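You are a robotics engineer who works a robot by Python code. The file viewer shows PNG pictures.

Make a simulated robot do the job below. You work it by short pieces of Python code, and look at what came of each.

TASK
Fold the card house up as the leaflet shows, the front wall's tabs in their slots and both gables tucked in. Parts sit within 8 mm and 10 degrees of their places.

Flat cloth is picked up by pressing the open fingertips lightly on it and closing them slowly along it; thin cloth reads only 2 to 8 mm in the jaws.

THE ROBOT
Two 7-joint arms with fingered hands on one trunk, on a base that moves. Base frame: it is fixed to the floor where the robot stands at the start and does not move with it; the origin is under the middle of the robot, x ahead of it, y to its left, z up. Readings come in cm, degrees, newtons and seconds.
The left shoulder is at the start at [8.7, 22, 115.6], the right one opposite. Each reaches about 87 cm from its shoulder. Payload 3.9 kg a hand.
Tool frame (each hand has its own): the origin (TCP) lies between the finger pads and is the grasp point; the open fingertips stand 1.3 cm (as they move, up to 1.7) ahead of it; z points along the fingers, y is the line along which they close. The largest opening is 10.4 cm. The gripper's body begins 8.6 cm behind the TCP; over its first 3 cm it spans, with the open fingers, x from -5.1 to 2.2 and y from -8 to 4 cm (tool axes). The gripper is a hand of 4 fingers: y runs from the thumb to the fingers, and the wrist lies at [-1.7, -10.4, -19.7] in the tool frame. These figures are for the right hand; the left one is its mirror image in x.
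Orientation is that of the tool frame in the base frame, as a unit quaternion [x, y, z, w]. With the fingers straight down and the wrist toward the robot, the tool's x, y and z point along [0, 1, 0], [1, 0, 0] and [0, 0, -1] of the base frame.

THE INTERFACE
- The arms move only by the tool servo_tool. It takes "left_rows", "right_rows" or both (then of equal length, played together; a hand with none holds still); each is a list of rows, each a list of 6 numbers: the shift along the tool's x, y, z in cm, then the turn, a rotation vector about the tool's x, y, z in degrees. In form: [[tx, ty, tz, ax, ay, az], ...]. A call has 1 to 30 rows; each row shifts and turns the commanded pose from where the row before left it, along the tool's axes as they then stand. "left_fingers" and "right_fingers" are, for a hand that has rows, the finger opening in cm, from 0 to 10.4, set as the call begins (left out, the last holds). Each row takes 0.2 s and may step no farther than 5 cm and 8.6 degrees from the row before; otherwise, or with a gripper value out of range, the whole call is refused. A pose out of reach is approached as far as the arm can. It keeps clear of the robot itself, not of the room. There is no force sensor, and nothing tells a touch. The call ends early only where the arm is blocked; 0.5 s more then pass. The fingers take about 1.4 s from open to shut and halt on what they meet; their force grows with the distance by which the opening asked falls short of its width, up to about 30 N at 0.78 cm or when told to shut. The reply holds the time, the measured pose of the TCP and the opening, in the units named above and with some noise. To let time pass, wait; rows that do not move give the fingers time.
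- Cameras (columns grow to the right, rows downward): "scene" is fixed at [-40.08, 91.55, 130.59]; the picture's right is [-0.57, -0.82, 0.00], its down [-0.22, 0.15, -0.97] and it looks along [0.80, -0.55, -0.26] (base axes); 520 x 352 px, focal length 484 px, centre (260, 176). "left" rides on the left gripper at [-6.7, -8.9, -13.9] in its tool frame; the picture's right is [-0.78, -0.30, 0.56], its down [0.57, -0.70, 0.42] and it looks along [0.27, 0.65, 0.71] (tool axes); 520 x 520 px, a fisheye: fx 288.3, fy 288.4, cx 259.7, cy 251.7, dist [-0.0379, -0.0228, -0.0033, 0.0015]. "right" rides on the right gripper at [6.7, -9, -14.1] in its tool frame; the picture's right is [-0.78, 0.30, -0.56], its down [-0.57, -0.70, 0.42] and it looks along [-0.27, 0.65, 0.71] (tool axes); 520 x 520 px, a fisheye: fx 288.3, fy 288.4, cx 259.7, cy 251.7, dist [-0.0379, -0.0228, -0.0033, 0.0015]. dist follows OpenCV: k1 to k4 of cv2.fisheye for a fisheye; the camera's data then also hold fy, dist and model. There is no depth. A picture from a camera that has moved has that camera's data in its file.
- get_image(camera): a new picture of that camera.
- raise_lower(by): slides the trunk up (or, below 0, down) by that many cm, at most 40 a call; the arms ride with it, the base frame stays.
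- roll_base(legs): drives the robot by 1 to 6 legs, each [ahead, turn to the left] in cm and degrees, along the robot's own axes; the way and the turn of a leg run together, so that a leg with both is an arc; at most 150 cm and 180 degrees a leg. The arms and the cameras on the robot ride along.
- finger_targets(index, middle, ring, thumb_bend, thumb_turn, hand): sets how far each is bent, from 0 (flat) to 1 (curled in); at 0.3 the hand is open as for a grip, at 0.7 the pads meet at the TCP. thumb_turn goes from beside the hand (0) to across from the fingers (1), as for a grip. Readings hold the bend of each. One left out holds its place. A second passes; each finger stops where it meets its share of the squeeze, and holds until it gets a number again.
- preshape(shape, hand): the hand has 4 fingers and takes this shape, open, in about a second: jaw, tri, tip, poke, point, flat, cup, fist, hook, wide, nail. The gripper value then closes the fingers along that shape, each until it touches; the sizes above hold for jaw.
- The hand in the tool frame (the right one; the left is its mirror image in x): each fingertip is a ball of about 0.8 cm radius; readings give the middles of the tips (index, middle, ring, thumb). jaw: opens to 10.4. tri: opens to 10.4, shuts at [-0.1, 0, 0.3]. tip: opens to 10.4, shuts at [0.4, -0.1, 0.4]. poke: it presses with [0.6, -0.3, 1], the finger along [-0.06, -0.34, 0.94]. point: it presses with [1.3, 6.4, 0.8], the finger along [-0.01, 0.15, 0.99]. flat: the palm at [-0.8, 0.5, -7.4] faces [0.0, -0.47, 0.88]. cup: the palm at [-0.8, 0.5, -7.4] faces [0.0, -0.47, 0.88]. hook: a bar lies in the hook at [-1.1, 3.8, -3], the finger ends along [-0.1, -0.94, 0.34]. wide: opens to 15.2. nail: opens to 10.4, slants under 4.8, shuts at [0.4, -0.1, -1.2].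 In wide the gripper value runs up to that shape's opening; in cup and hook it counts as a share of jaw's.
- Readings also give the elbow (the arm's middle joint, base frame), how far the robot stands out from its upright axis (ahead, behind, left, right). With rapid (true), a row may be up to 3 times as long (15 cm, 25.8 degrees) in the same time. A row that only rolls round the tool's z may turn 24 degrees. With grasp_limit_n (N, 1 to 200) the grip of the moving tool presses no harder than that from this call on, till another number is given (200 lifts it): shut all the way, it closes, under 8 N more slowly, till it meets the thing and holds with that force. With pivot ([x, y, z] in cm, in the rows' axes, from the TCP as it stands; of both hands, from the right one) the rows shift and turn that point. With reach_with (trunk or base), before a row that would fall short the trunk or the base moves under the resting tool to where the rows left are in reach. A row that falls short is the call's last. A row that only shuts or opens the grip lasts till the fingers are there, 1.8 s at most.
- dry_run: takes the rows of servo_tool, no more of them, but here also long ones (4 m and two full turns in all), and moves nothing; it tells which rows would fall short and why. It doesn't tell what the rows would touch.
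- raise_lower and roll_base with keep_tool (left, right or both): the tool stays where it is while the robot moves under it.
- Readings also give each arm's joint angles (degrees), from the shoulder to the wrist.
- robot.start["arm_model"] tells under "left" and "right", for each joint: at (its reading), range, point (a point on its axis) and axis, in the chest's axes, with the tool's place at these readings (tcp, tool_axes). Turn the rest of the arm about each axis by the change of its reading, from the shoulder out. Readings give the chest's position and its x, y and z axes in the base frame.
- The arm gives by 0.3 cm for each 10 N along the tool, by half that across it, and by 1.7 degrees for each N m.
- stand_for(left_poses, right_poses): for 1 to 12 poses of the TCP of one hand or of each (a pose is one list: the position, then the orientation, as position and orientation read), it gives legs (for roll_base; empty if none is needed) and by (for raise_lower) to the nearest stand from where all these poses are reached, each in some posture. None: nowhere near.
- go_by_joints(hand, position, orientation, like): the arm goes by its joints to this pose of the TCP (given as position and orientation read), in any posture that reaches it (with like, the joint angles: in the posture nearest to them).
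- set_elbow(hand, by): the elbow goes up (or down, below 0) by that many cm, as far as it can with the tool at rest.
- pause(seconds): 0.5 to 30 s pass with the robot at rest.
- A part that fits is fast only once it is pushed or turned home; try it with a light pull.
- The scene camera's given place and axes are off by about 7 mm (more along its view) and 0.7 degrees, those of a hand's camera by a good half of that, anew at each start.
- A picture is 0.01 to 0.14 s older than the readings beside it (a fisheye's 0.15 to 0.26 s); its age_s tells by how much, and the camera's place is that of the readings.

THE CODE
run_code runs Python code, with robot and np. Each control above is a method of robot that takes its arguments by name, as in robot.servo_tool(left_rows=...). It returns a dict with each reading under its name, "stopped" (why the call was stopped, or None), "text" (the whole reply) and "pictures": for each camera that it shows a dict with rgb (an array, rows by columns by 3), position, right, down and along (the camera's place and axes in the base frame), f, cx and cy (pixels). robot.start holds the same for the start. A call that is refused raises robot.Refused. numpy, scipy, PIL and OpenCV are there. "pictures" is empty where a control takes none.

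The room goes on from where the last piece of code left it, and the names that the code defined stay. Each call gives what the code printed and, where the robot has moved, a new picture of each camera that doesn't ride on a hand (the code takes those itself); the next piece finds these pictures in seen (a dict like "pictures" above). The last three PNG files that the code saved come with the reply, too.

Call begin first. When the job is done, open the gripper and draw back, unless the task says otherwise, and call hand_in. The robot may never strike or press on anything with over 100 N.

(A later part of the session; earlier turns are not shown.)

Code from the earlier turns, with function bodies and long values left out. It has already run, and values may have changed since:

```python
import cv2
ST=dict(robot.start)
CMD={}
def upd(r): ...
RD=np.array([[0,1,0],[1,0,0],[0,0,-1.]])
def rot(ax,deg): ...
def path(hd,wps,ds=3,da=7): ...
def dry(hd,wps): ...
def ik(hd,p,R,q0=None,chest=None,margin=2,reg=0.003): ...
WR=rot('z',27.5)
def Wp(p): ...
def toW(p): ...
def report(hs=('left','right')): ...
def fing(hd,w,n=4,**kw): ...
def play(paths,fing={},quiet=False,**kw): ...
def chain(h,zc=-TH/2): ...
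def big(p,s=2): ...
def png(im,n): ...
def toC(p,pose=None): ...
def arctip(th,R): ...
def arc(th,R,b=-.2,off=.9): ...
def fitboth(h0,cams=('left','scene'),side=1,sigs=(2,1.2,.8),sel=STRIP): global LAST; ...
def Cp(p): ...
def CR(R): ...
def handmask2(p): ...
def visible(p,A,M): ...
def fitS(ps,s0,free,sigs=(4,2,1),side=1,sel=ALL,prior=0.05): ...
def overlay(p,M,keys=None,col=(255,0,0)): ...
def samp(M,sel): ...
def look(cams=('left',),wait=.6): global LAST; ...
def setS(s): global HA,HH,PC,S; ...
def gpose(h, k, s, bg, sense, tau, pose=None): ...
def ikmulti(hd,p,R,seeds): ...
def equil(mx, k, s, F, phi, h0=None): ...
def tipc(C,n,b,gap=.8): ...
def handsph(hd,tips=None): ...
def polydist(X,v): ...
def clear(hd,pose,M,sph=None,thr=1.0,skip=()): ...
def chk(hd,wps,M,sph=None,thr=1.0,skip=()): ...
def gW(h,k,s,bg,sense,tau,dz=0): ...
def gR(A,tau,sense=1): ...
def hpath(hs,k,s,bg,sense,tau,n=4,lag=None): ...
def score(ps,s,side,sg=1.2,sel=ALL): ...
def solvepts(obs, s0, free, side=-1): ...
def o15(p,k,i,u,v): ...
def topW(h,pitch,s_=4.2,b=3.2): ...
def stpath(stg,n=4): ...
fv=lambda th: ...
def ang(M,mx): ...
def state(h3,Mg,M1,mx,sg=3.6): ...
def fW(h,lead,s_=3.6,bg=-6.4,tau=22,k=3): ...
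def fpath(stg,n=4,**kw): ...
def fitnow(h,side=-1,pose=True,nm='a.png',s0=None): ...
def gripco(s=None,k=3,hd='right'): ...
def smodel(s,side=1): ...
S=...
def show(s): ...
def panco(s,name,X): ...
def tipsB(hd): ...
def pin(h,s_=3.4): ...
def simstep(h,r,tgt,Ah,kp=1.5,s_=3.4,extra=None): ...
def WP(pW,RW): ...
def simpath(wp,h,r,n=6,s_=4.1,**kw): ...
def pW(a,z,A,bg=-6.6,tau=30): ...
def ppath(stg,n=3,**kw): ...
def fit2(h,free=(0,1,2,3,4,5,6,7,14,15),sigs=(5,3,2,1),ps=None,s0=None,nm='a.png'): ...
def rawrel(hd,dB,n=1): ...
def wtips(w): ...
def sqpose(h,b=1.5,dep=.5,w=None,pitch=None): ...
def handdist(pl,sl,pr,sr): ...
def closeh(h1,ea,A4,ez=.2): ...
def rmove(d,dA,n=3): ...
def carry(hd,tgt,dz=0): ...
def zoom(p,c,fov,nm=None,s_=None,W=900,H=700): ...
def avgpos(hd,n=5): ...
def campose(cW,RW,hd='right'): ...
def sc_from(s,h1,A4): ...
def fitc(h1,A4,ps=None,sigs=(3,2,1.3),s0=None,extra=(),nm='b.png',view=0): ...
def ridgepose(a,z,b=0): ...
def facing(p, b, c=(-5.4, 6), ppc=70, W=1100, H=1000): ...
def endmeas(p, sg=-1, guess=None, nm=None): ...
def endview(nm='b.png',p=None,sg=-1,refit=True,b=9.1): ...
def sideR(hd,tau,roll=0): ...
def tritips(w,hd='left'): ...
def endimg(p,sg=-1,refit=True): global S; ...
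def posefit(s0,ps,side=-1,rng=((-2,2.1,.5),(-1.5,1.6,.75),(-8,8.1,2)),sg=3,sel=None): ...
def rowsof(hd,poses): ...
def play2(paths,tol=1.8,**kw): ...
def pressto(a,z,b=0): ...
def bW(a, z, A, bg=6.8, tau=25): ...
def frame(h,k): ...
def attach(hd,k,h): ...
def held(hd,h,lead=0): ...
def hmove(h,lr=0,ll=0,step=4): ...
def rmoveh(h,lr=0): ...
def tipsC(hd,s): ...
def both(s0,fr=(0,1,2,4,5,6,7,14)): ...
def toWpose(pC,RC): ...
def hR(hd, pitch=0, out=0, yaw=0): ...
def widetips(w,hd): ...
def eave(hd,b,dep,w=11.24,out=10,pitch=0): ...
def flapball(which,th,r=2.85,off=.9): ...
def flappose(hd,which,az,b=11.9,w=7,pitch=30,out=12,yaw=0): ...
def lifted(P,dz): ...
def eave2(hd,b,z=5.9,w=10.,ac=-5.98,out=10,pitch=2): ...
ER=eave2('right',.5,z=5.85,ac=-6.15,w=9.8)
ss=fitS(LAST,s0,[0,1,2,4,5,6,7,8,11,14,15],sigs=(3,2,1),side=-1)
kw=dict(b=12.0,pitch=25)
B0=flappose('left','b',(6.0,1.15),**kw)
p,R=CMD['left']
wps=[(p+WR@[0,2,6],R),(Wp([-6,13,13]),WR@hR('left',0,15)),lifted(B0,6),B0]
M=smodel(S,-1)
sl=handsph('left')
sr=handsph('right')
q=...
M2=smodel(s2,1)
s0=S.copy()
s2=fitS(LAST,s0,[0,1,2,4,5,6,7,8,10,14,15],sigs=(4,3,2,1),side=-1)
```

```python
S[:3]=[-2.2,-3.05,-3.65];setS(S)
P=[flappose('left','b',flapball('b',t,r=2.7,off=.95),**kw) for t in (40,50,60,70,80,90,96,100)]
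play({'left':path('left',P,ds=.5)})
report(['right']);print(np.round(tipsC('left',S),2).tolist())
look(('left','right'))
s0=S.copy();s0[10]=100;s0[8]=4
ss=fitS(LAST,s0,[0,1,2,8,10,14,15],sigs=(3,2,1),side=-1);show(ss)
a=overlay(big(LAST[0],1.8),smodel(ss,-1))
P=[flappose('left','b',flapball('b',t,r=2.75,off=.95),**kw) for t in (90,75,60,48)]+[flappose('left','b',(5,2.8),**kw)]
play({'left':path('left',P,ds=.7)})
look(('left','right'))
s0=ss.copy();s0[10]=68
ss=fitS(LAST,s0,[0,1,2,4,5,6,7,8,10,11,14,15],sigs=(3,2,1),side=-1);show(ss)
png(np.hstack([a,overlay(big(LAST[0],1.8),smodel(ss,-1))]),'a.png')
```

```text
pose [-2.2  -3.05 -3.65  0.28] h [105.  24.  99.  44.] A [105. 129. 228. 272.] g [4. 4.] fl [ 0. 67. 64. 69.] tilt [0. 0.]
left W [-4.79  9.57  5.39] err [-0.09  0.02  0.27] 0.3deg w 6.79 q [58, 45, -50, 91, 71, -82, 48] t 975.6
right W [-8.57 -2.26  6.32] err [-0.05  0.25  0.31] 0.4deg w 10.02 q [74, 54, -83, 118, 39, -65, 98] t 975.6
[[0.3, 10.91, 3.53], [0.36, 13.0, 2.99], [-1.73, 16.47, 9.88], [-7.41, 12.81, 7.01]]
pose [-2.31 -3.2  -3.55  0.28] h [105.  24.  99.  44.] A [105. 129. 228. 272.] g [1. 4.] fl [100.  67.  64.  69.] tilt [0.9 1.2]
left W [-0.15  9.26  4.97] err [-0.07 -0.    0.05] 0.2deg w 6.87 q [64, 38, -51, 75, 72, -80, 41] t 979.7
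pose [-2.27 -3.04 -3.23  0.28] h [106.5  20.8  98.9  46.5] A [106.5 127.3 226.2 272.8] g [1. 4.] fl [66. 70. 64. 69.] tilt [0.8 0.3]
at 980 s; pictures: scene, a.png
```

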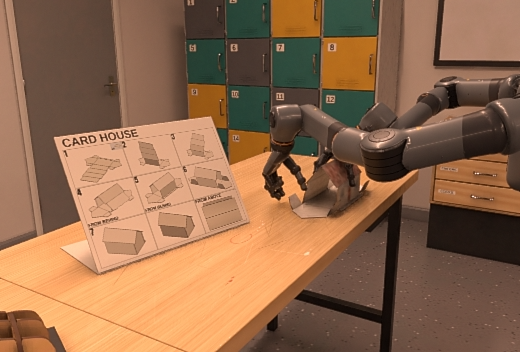

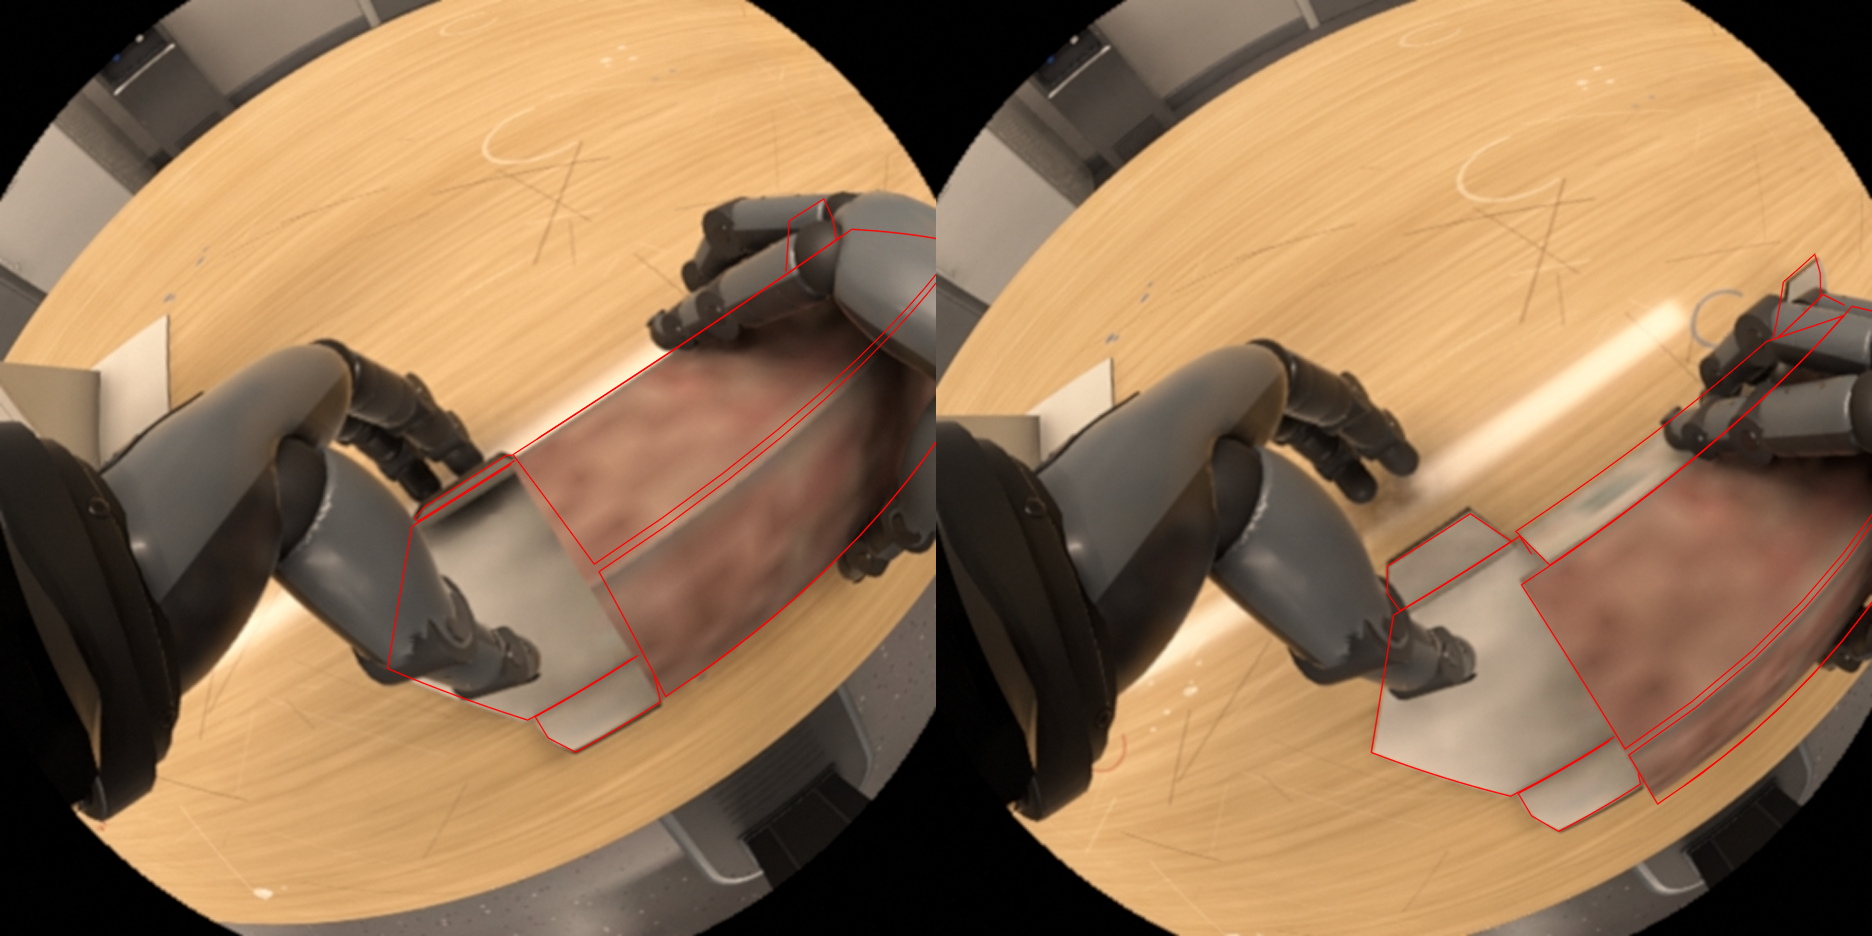

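```python
ss[14:]=0;setS(ss)
p,R=CMD['left']
play({'left':path('left',[(p+WR@[0,1.5,8],R),(Wp([-8,15,14]),WR@hR('left',0,15))])})
for w in (10.5,11.5,13): fing('right',w,3)
play({'right':path('right',[lifted(CMD['right'],10)],ds=2)})
upd(robot.preshape(shape='tri',hand='right'));fing('right',4,4)
M=smodel(S,-1)
V2=campose(Cp([-5.5,-28,13]),CR(rot('z',70)@rot('y',-28)@RD))
wr=[(Wp([-6,-18,16]),CMD['right'][1]),(Wp([-2,-22,12]),V2[1]),V2]
chk('right',wr,M,thr=2);dry('right',wr)
```

```text
pose [-2.27 -3.04 -3.23  0.28] h [106.5  20.8  98.9  46.5] A [106.5 127.3 226.2 272.8] g [1. 4.] fl [66. 70. 64. 69.] tilt [0. 0.]
left W [-7.97 15.1  14.12] err [0.03 0.1  0.12] 0.4deg w 6.87 q [42, 68, -38, 124, 55, -70, 67] t 982.4
right W [-8.45 -2.39 16.06] err [0.07 0.12 0.05] 0.4deg w 13.0 q [82, 58, -76, 120, 54, -71, 92] t 987.8
clear {} ikerr 0.01 [ 52.  53. -42.  66. 128. -57. -70.]
every row is in reach
right fingertips at the last pose, as now bent (base frame): [[78.5, -11.6, 90.7], [80.5, -11.4, 90.7], [82.9, -17.1, 94.1], [79.8, -16.5, 88.1]]
at 991 s; pictures: scene
```

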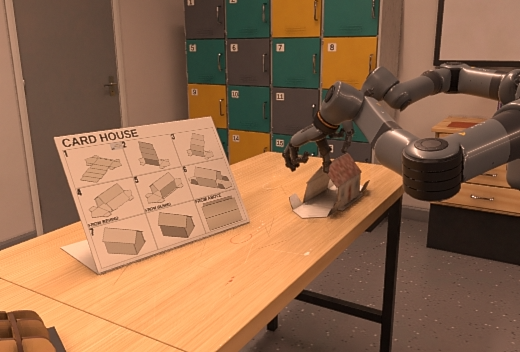

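```python
play({'right':path('right',wr)})
look(('right','left'));endview('b.png')
def tri_(w,hd):
    T=tritips(w,hd);return T
def spread(a=-5.2,b=5.3,z=4.0,tau=14,yaw=0): return toWpose([a,b,z],rot('z',yaw)@sideR('left',tau))
Sn=S.copy();Sn[4:8]=np.cumsum([90,50,80,50.5])
for nm,s_,ws in (('now',S,(1.5,2.5,3.5,4.5)),('nom',Sn,(4.5,5.5,6.5))):
    for w in ws:
        for a in (-5.2,):
            print(nm,w,a,clear('left',spread(a),smodel(s_,-1),handsph('left',tri_(w,'left')),thr=1.0))
print(ik('left',*spread()))
```

```text
right W [  2.46 -19.85   4.84] err [-0.09  0.14 -0.02] 0.3deg w 3.99 q [56, 56, -49, 66, 135, -54, -72] t 995.6
pose [-2.54 -3.39 -3.46  0.28] h [106.5  20.8  98.9  46.5] A [106.5 127.3 226.2 272.8] g [1. 4.] fl [66. 70. 64. 69.] tilt [0. 0.]
now 1.5 -5.2 {'index-back': -1.0, 'middle-back': -0.3, 'index-roof1': -0.4, 'thumb-front': 0.9, 'ring-floor': 0.9, 'palm-gableL': 1.0, 'ring-gableL': 0.5, 'ring-table': 0.7}
now 2.5 -5.2 {'index-back': -0.9, 'middle-back': -0.5, 'index-roof1': -0.3, 'thumb-front': 0.5, 'ring-floor': 0.9, 'palm-gableL': 1.0, 'ring-gableL': 0.5, 'ring-table': 0.7}
now 3.5 -5.2 {'index-back': -1.0, 'indextip-back': 0.6, 'middle-back': -0.9, 'index-roof1': -0.2, 'thumb-front': 0.2, 'ring-floor': 0.9, 'palm-gableL': 1.0, 'ring-gableL': 0.5, 'ring-table': 0.7}
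now 4.5 -5.2 {'index-back': -0.9, 'indextip-back': 0.1, 'middle-back': -0.9, 'middletip-back': 0.7, 'index-roof1': -0.1, 'thumb-front': -0.1, 'ring-floor': 0.9, 'palm-gableL': 1.0, 'ring-gableL': 0.5, 'middle-flapLb': 0.8, 'ring-table': 0.7}
nom 4.5 -5.2 {'index-back': -0.2, 'middle-back': -0.1, 'index-roof1': 0.4, 'thumb-roof2': 0.7, 'thumb-front': -0.3, 'ring-floor': 0.9, 'palm-gableL': 1.0, 'ring-gableL': 0.5, 'middle-flapLb': 0.8, 'ring-table': 0.7}
nom 5.5 -5.2 {'index-back': -0.4, 'middle-back': -0.4, 'index-roof1': 0.3, 'thumb-roof2': 0.7, 'thumb-front': -0.6, 'ring-floor': 0.9, 'palm-gableL': 1.0, 'ring-gableL': 0.5, 'middle-flapLb': 0.6, 'ring-table': 0.7}
nom 6.5 -5.2 {'index-back': -0.6, 'indextip-back': 0.7, 'middle-back': -0.6, 'middletip-back': 0.6, 'index-roof1': 0.2, 'thumb-roof2': 0.7, 'thumb-front': -1.0, 'thumbtip-front': 0.7, 'ring-floor': 0.9, 'palm-gableL': 1.0, 'ring-gableL': 0.5, 'middle-flapLb': 0.5, 'thumb-flapLf': 1.0, 'ring-table': 0.7}
(array([ 16.14,  37.27, -27.94, 105.31,  83.29, -27.27,  38.88]), 0.004778492855148805)
at 996 s; pictures: scene, b.png
```

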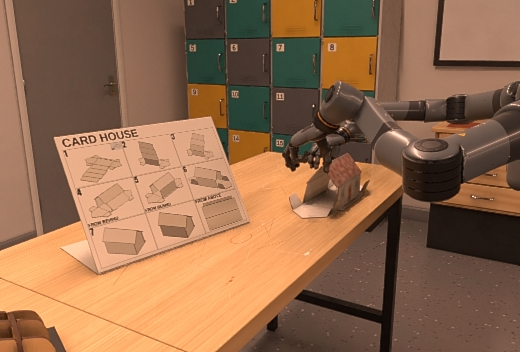

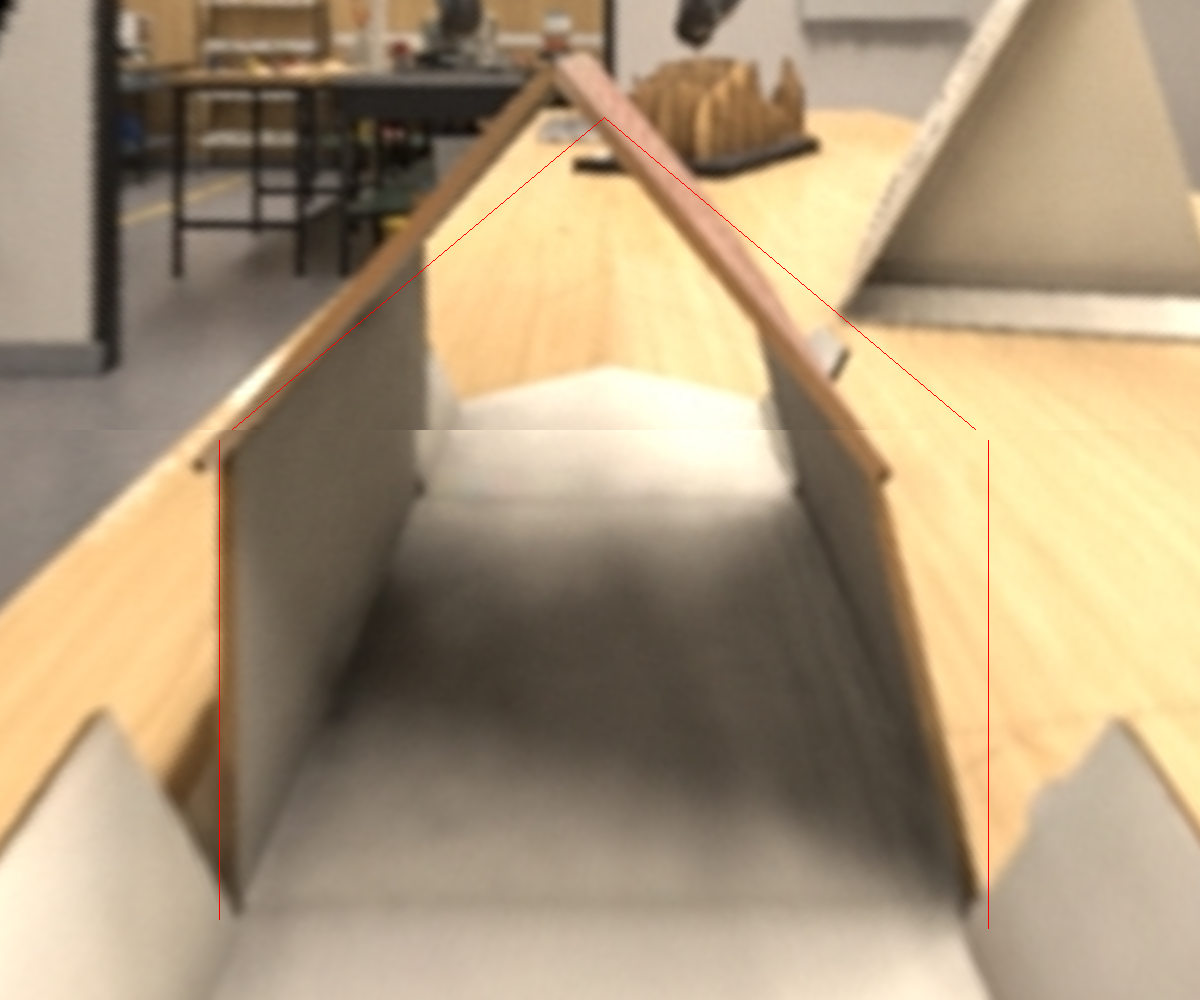

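```python
S[:3]=[-2.35,-3.15,-3.35];S[4:8]=np.cumsum(closeh(103,-10.82,270.5,.03));setS(S)
fing('left',.4,6);print(np.round(ST['left_fingertips'],2).tolist())
sph=handsph('left');M=smodel(S,-1)
for b in (5.3,6.0):
    for a in (-5.6,-6.0,-6.3):
        print(b,a,clear('left',spread(a,b,3.9,15),M,sph,thr=1.0))
```

```text
pose [-2.35 -3.15 -3.35  0.28] h [103.   27.1  97.4  43. ] A [103.  130.1 227.5 270.5] g [1. 4.] fl [66. 70. 64. 69.] tilt [0. 0.]
[[-0.74, 1.0, 0.46], [1.1, 0.94, 0.49], [2.99, -0.71, -5.45], [0.1, -1.07, 0.34]]
5.3 -5.6 {'index-back': 0.5, 'index-roof1': 0.3, 'thumb-roof2': 0.9, 'thumb-front': 0.7, 'ring-floor': 0.9, 'ring-gableL': 0.5, 'ring-table': 0.6}
5.3 -6.0 {'index-back': 0.9, 'index-roof1': 0.6, 'thumb-roof2': 0.7, 'thumb-front': 0.3, 'ring-floor': 0.9, 'ring-gableL': 0.5, 'ring-table': 0.6}
5.3 -6.3 {'index-roof1': 0.9, 'thumb-roof2': 0.6, 'thumb-front': 0.1, 'ring-floor': 0.9, 'ring-gableL': 0.5, 'ring-table': 0.6}
6.0 -5.6 {'index-back': 0.6, 'index-roof1': 0.6, 'thumb-front': 0.8, 'ring-gableL': 0.5, 'ring-table': 0.6}
6.0 -6.0 {'index-back': 1.0, 'index-roof1': 0.9, 'thumb-front': 0.4, 'ring-gableL': 0.5, 'ring-table': 0.6}
6.0 -6.3 {'thumb-front': 0.1, 'ring-gableL': 0.5, 'ring-table': 0.6}
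at 1001 s; pictures: scene
```

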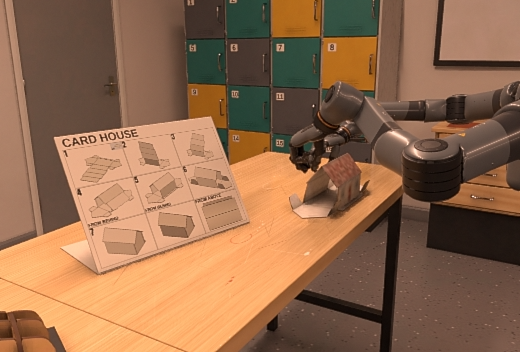

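```python
SP=spread(-5.7,5.3,4.1,15)
pre=(SP[0]-SP[1][:,2]*7,SP[1])
wl=[lifted(pre,6),pre,SP]
r=chk('left',wl,M)
if min(r.values())>.1:
    play({'left':path('left',wl[:2])});play({'left':path('left',[SP],ds=1)})
    look(('right','left'));endview('b.png',refit=False);png(big(LAST[1],1.6)['rgb'],'a.png')
```

```text
clear {'indextip-roof1': 1.0, 'index-roof1': 0.3, 'index-back': 0.5, 'thumb-front': 0.6, 'ring-gableL': 0.7, 'thumb-roof2': 0.7, 'ring-table': 0.8} ikerr 0.0 [ 16.  39. -29. 107.  81. -27.  41.]
left W [-7.35  9.29  5.99] err [-0.01  0.07  0.08] 0.3deg w 0.45 q [14, 47, -21, 106, 99, -31, 30] t 1003.3
left W [-7.95  2.42  4.2 ] err [-0.22 -0.05  0.1 ] 0.1deg w 0.45 q [18, 43, -32, 107, 84, -22, 42] t 1005.3
at 1006 s; pictures: scene, b.png, a.png
```

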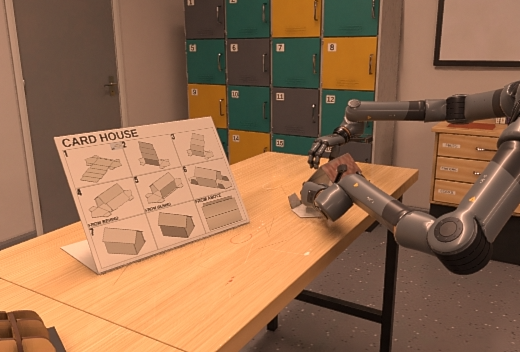

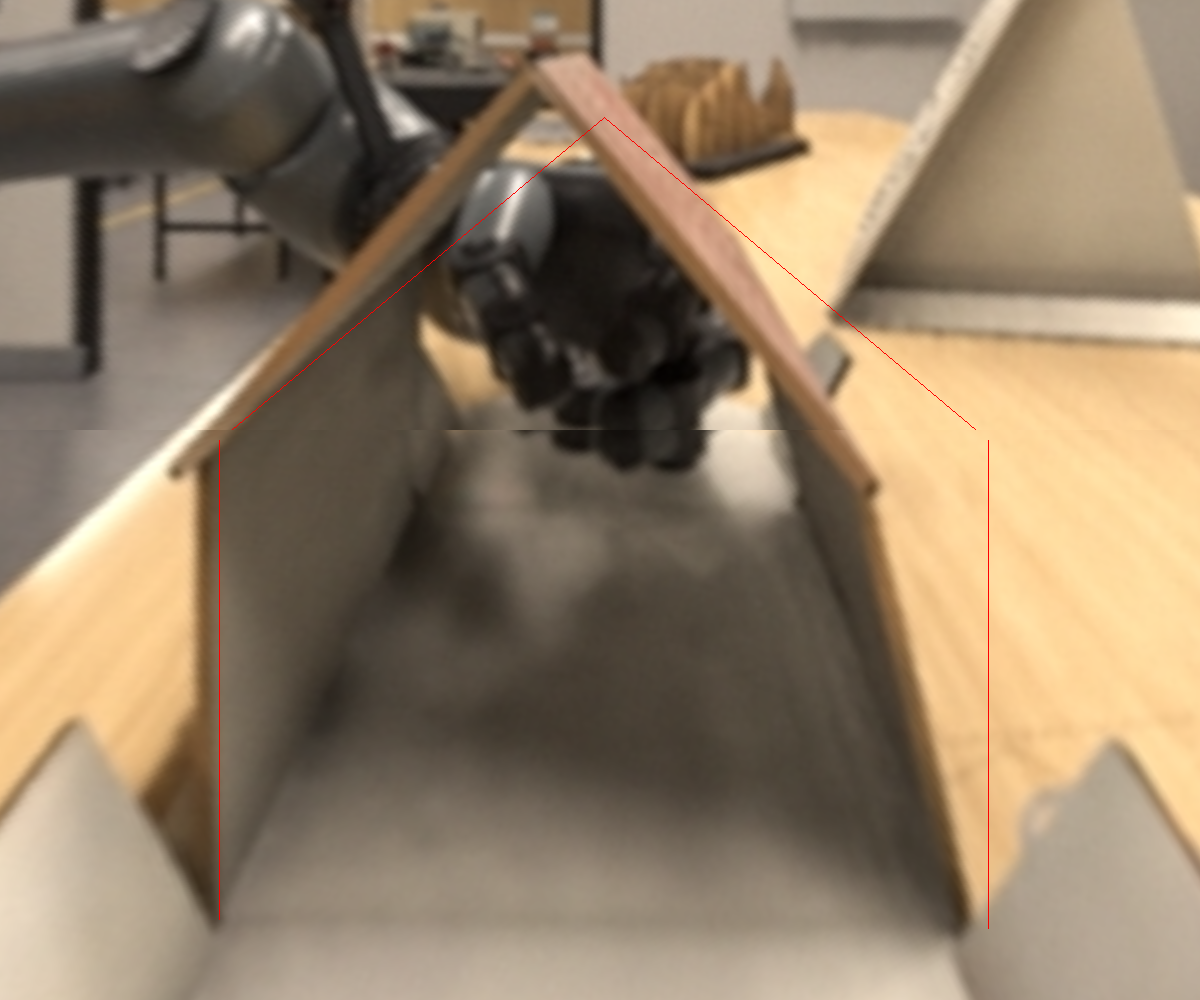

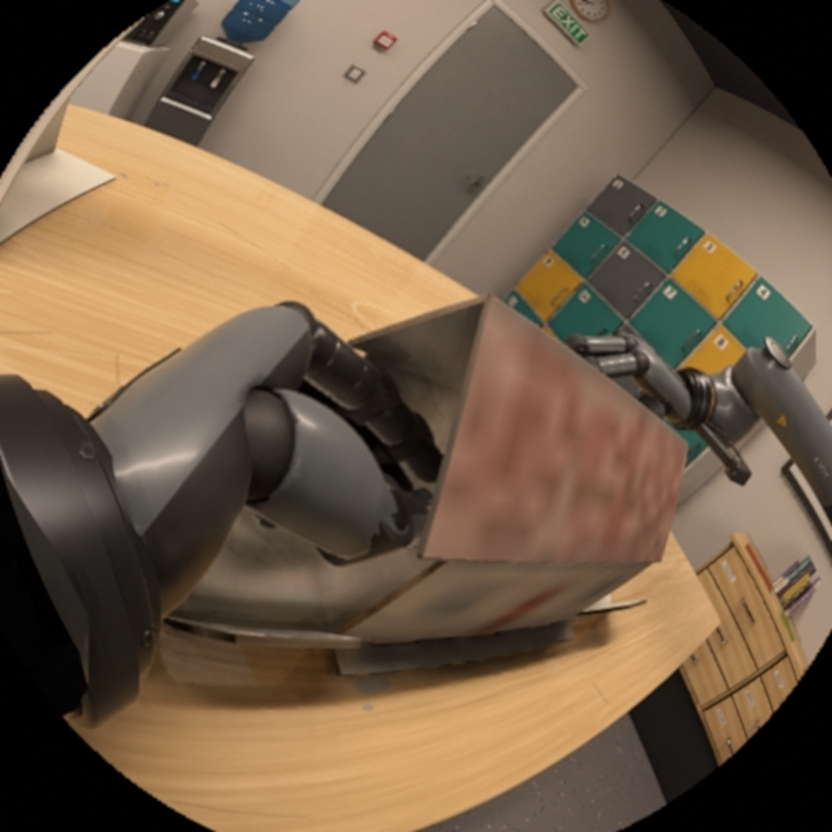

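```python
SP=spread(-5.9,5.3,4.1,15);play({'left':path('left',[SP],ds=1)})
def strip(p,sg=-1):
    im,f=facing(p,sg*8.6,W=620,H=560,ppc=40);P,A=chain([90,50,80,50],-.12)
    for i in range(4): cv2.line(im,f(*P[i]),f(*P[i+1]),(255,0,0),1)
    return im
ims=[]
for w in (3,4.5,5.5):
    fing('left',w,4);report(['left']);look(('right',),wait=.5);ims.append(strip(LAST[0]))
png(np.hstack(ims),'b.png')
```

```text
left W [-8.05  2.61  4.23] err [-0.12  0.13  0.13] 0.1deg w 0.45 q [18, 43, -32, 107, 84, -22, 42] t 1006.4
left W [-8.03  2.62  4.24] err [-0.1   0.14  0.14] 0.1deg w 3.07 q [18, 43, -32, 107, 84, -22, 42] t 1008.0
left W [-8.04  2.62  4.26] err [-0.11  0.13  0.16] 0.3deg w 4.36 q [18, 43, -32, 108, 84, -22, 43] t 1010.4
left W [-8.05  2.64  4.24] err [-0.12  0.15  0.14] 0.1deg w 4.4 q [18, 43, -32, 107, 84, -23, 42] t 1012.4
at 1013 s; pictures: scene, b.png
```

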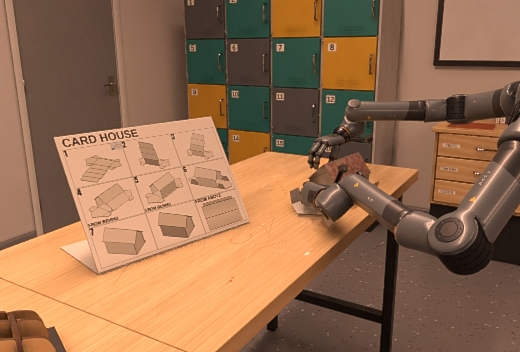

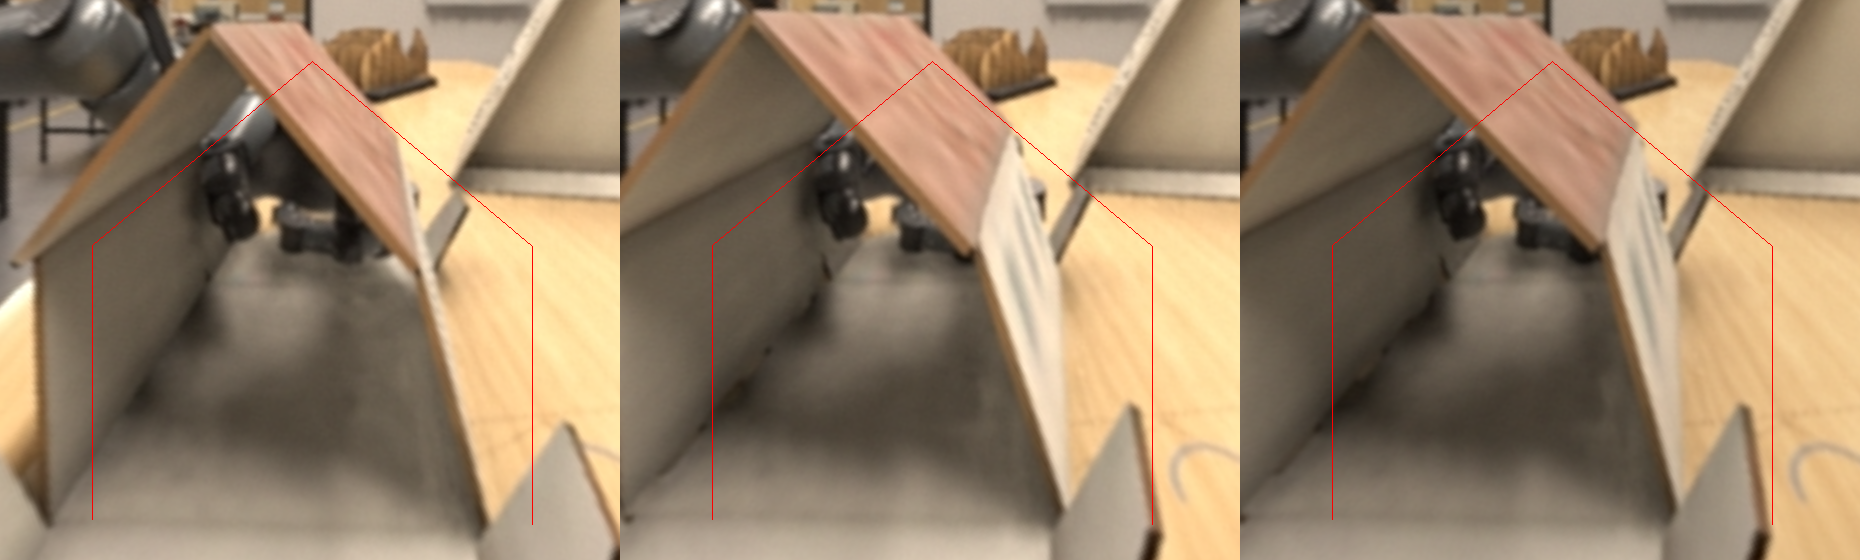

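```python
look(('left','right'),wait=0)
s0=S.copy();s0[:3]=[-3.9,-3.6,-13]
ss=fitS(LAST,s0,[0,1,2],sigs=(8,5,3,2),side=-1);show(ss)
ss=fitS(LAST,ss,[0,1,2,3,4,5,6,7,14,15],sigs=(3,2,1),side=-1);show(ss)
png(np.hstack([overlay(big(p,1.8),smodel(ss,-1)) for p in LAST]),'a.png')
png(np.hstack([big(p,1.8)['rgb'] for p in LAST]),'b.png')
print(tipsC('left',ss).round(2).tolist(), ST.get('left_bend'), [k for k in ST if 'left' in k])
```

```text
pose [-5.64 -2.79 -9.64  0.28] h [103.   27.1  97.4  43. ] A [103.  130.1 227.5 270.5] g [1. 4.] fl [66. 70. 64. 69.] tilt [0. 0.]
pose [-5.56 -2.92 -9.7   0.24] h [101.8  30.6 104.   35.2] A [101.8 132.4 236.4 271.7] g [1. 4.] fl [66. 70. 64. 69.] tilt [-0.7  1. ]
[[-0.1, 4.81, 5.11], [-0.37, 5.44, 3.08], [-4.68, 11.23, 2.74], [-6.3, 4.4, 4.11]] [0.51, 0.53, 0.97, 0.54, 1.0] ['left_position', 'left_orientation', 'left_grip_width', 'left_shape', 'left_bend', 'left_fingertips', 'left_joint angles', 'left_elbow', 'trunk travel left (down, up)', "left joints allow a turn about the tool's z of"]
at 1013 s; pictures: a.png, b.png
```

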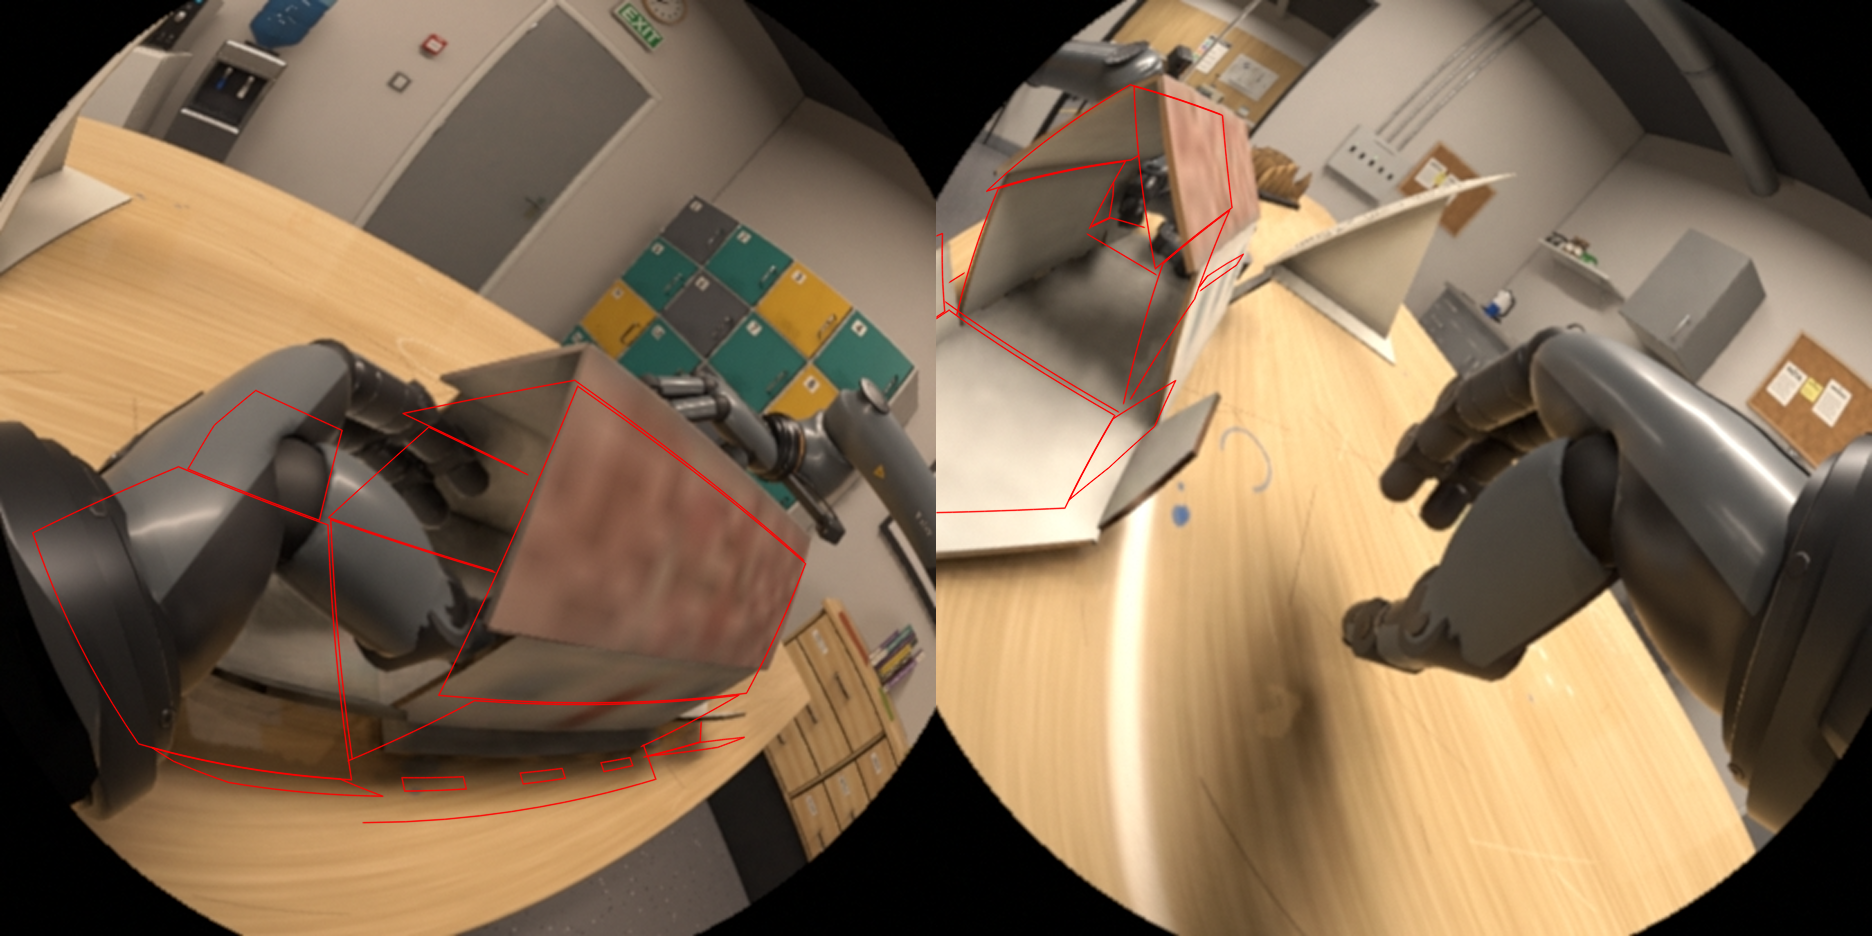

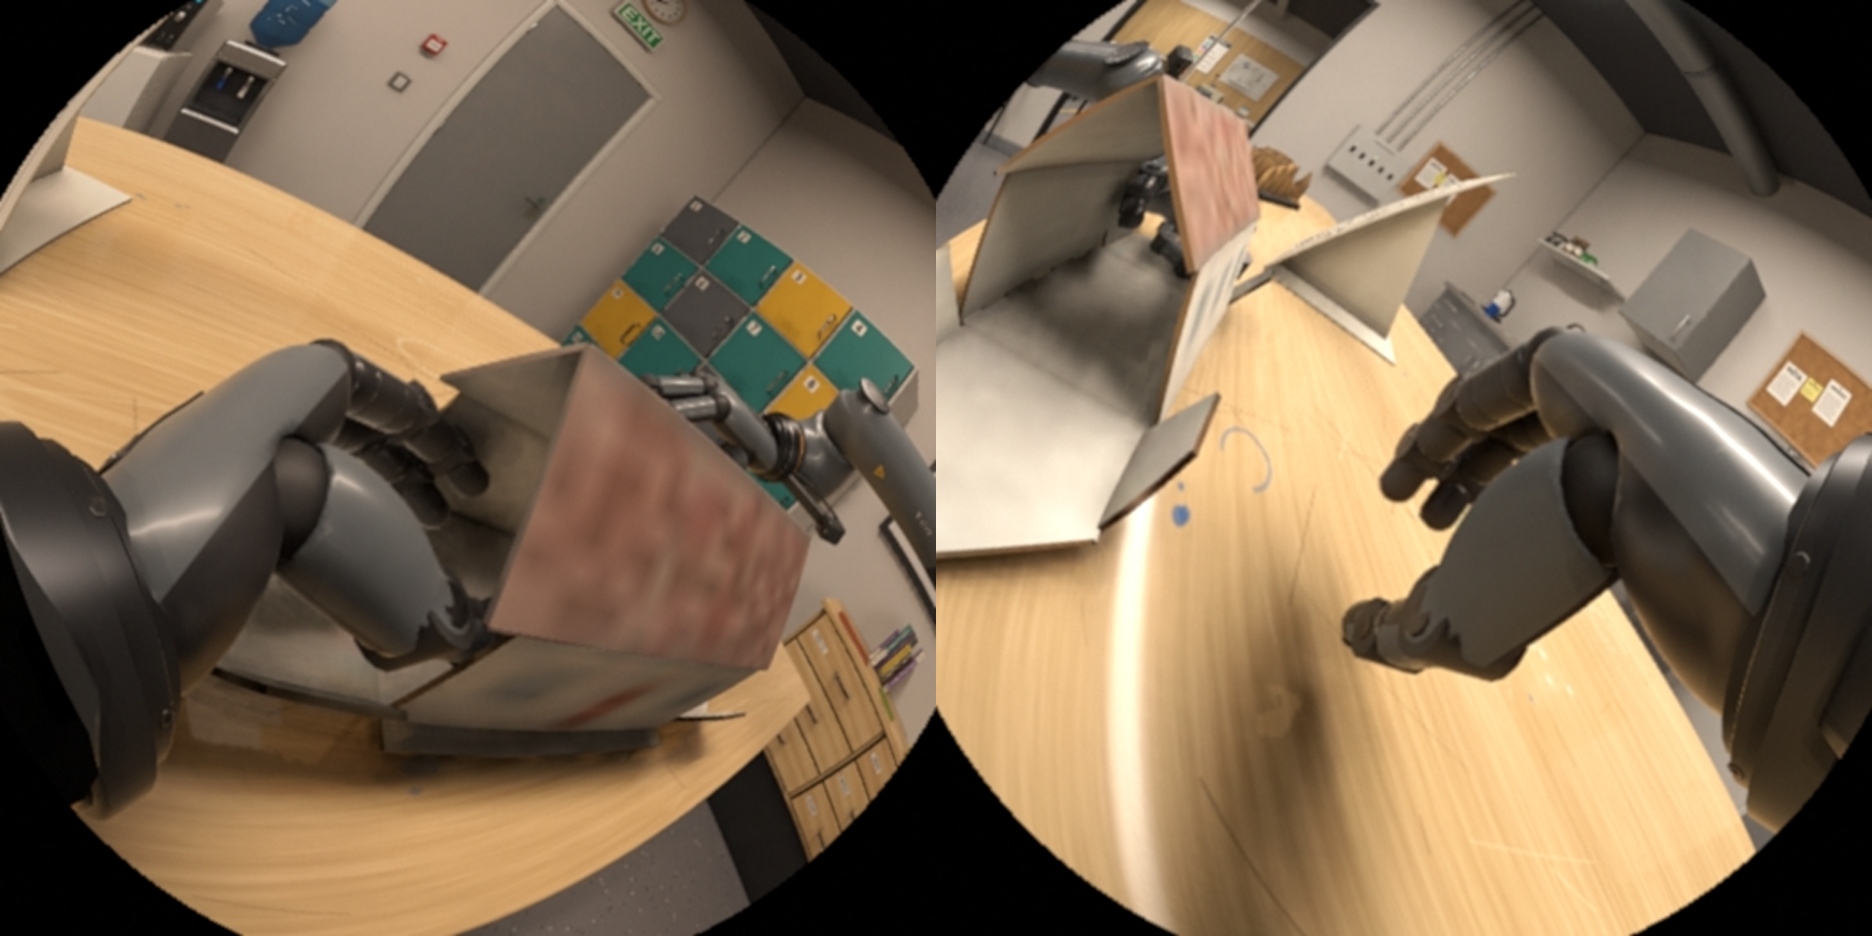

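```python
ims=[]
for w in (5.5,6.3):
    fing('left',w,5,grasp_limit_n=30);report(['left']);look(('left','right'),wait=.5);ims.append(np.hstack([big(p,1.4)['rgb'] for p in LAST]))
png(np.vstack(ims),'b.png')
```

```text
left W [-8.04  2.62  4.24] err [-0.11  0.13  0.14] 0.2deg w 4.44 q [18, 43, -32, 107, 84, -22, 42] t 1014.1
left W [-8.03  2.62  4.23] err [-0.1   0.14  0.13] 0.2deg w 4.47 q [18, 43, -32, 107, 84, -22, 42] t 1017.4
at 1018 s; pictures: scene, b.png
```

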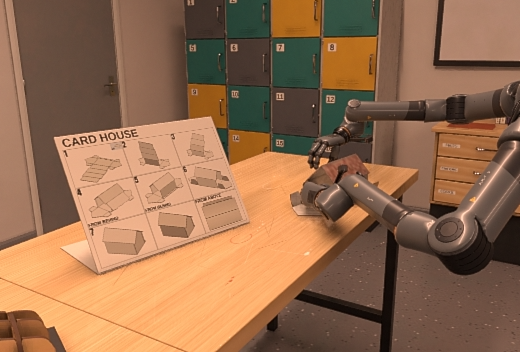

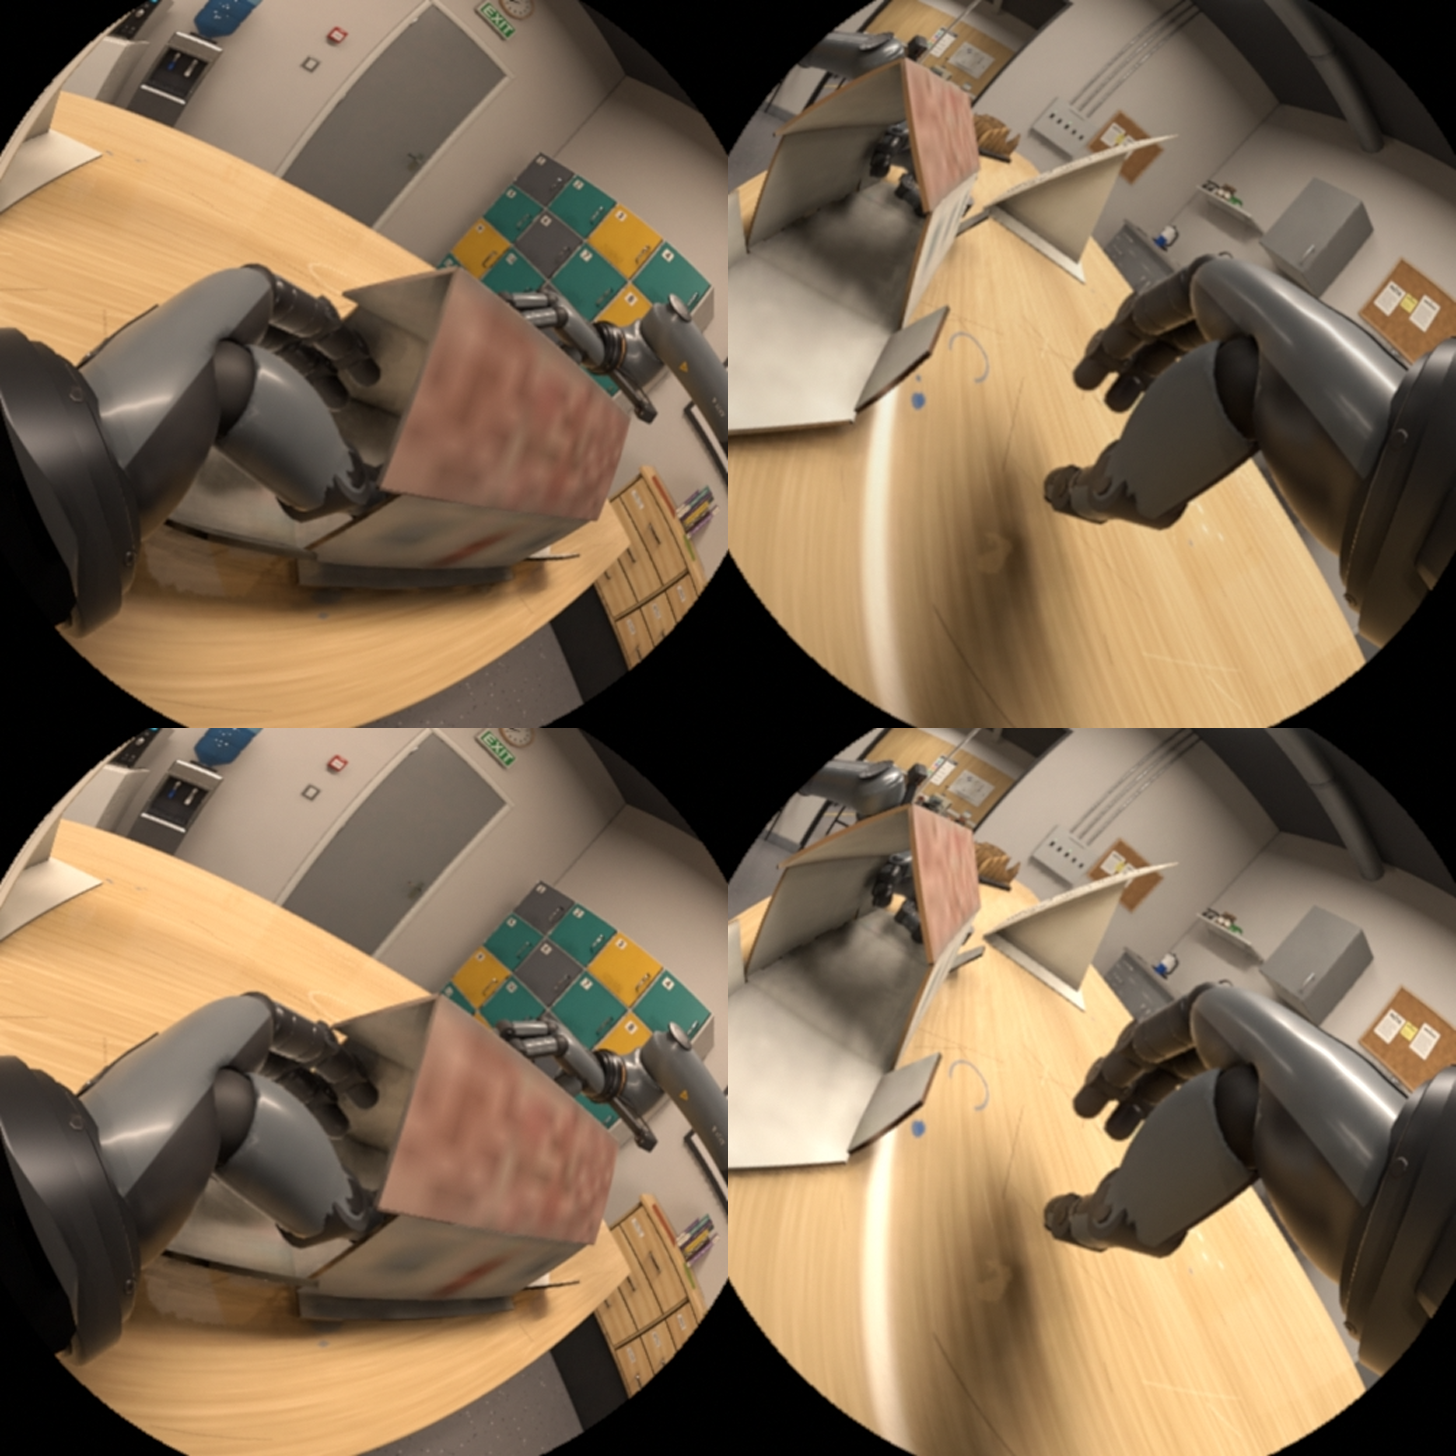

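```python
print(np.round(ST['left_fingertips'],2).tolist(),ST['left_bend'])
for w in (3.5,2,.5): fing('left',w,3)
look(('left','right'))
png(np.hstack([big(p,1.8)['rgb'] for p in LAST]),'b.png')
print({k:np.round([toC(toW(p)) for p in v],2).tolist() for k,v in smodel(S,-1).items() if k in('roof1','roof2','back','front','floor','gableR','flapRb')})
```

```text
[[-1.0, 3.44, 0.44], [1.14, 3.05, 0.26], [2.97, -0.64, -5.79], [-0.07, -2.67, 0.25]] [0.49, 0.53, 0.98, 0.55, 1.0]
{'back': [[0.27, 8.6, -0.1], [-1.3, 8.6, 6.69], [-1.3, -8.6, 6.69], [0.27, -8.6, -0.1]], 'roof1': [[-1.32, 9.68, 6.75], [-5.94, 9.68, 12.23], [-5.94, -9.68, 12.23], [-1.32, -9.68, 6.75]], 'roof2': [[-6.13, 9.68, 12.23], [-10.97, 9.68, 6.95], [-10.97, -9.68, 6.95], [-6.13, -9.68, 12.23]], 'front': [[-11.01, 8.6, 6.86], [-10.95, 8.6, 0.02], [-10.95, -8.6, 0.02], [-11.01, -8.6, 6.86]], 'floor': [[0.1, 8.55, 0.0], [0.1, -8.55, 0.0], [-12.24, -8.55, 0.0], [-12.24, 8.55, 0.0]], 'gableR': [[0.0, -8.56, -0.25], [0.0, -15.28, 0.18], [-5.34, -19.8, 0.46], [-10.68, -15.28, 0.18], [-10.68, -8.56, -0.25]], 'flapRb': [[0.01, -9.0, -0.15], [1.68, -9.68, 3.35], [1.68, -13.48, 3.59], [0.88, -14.48, 2.0], [0.01, -14.89, 0.22]]}
at 1022 s; pictures: scene, b.png
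```

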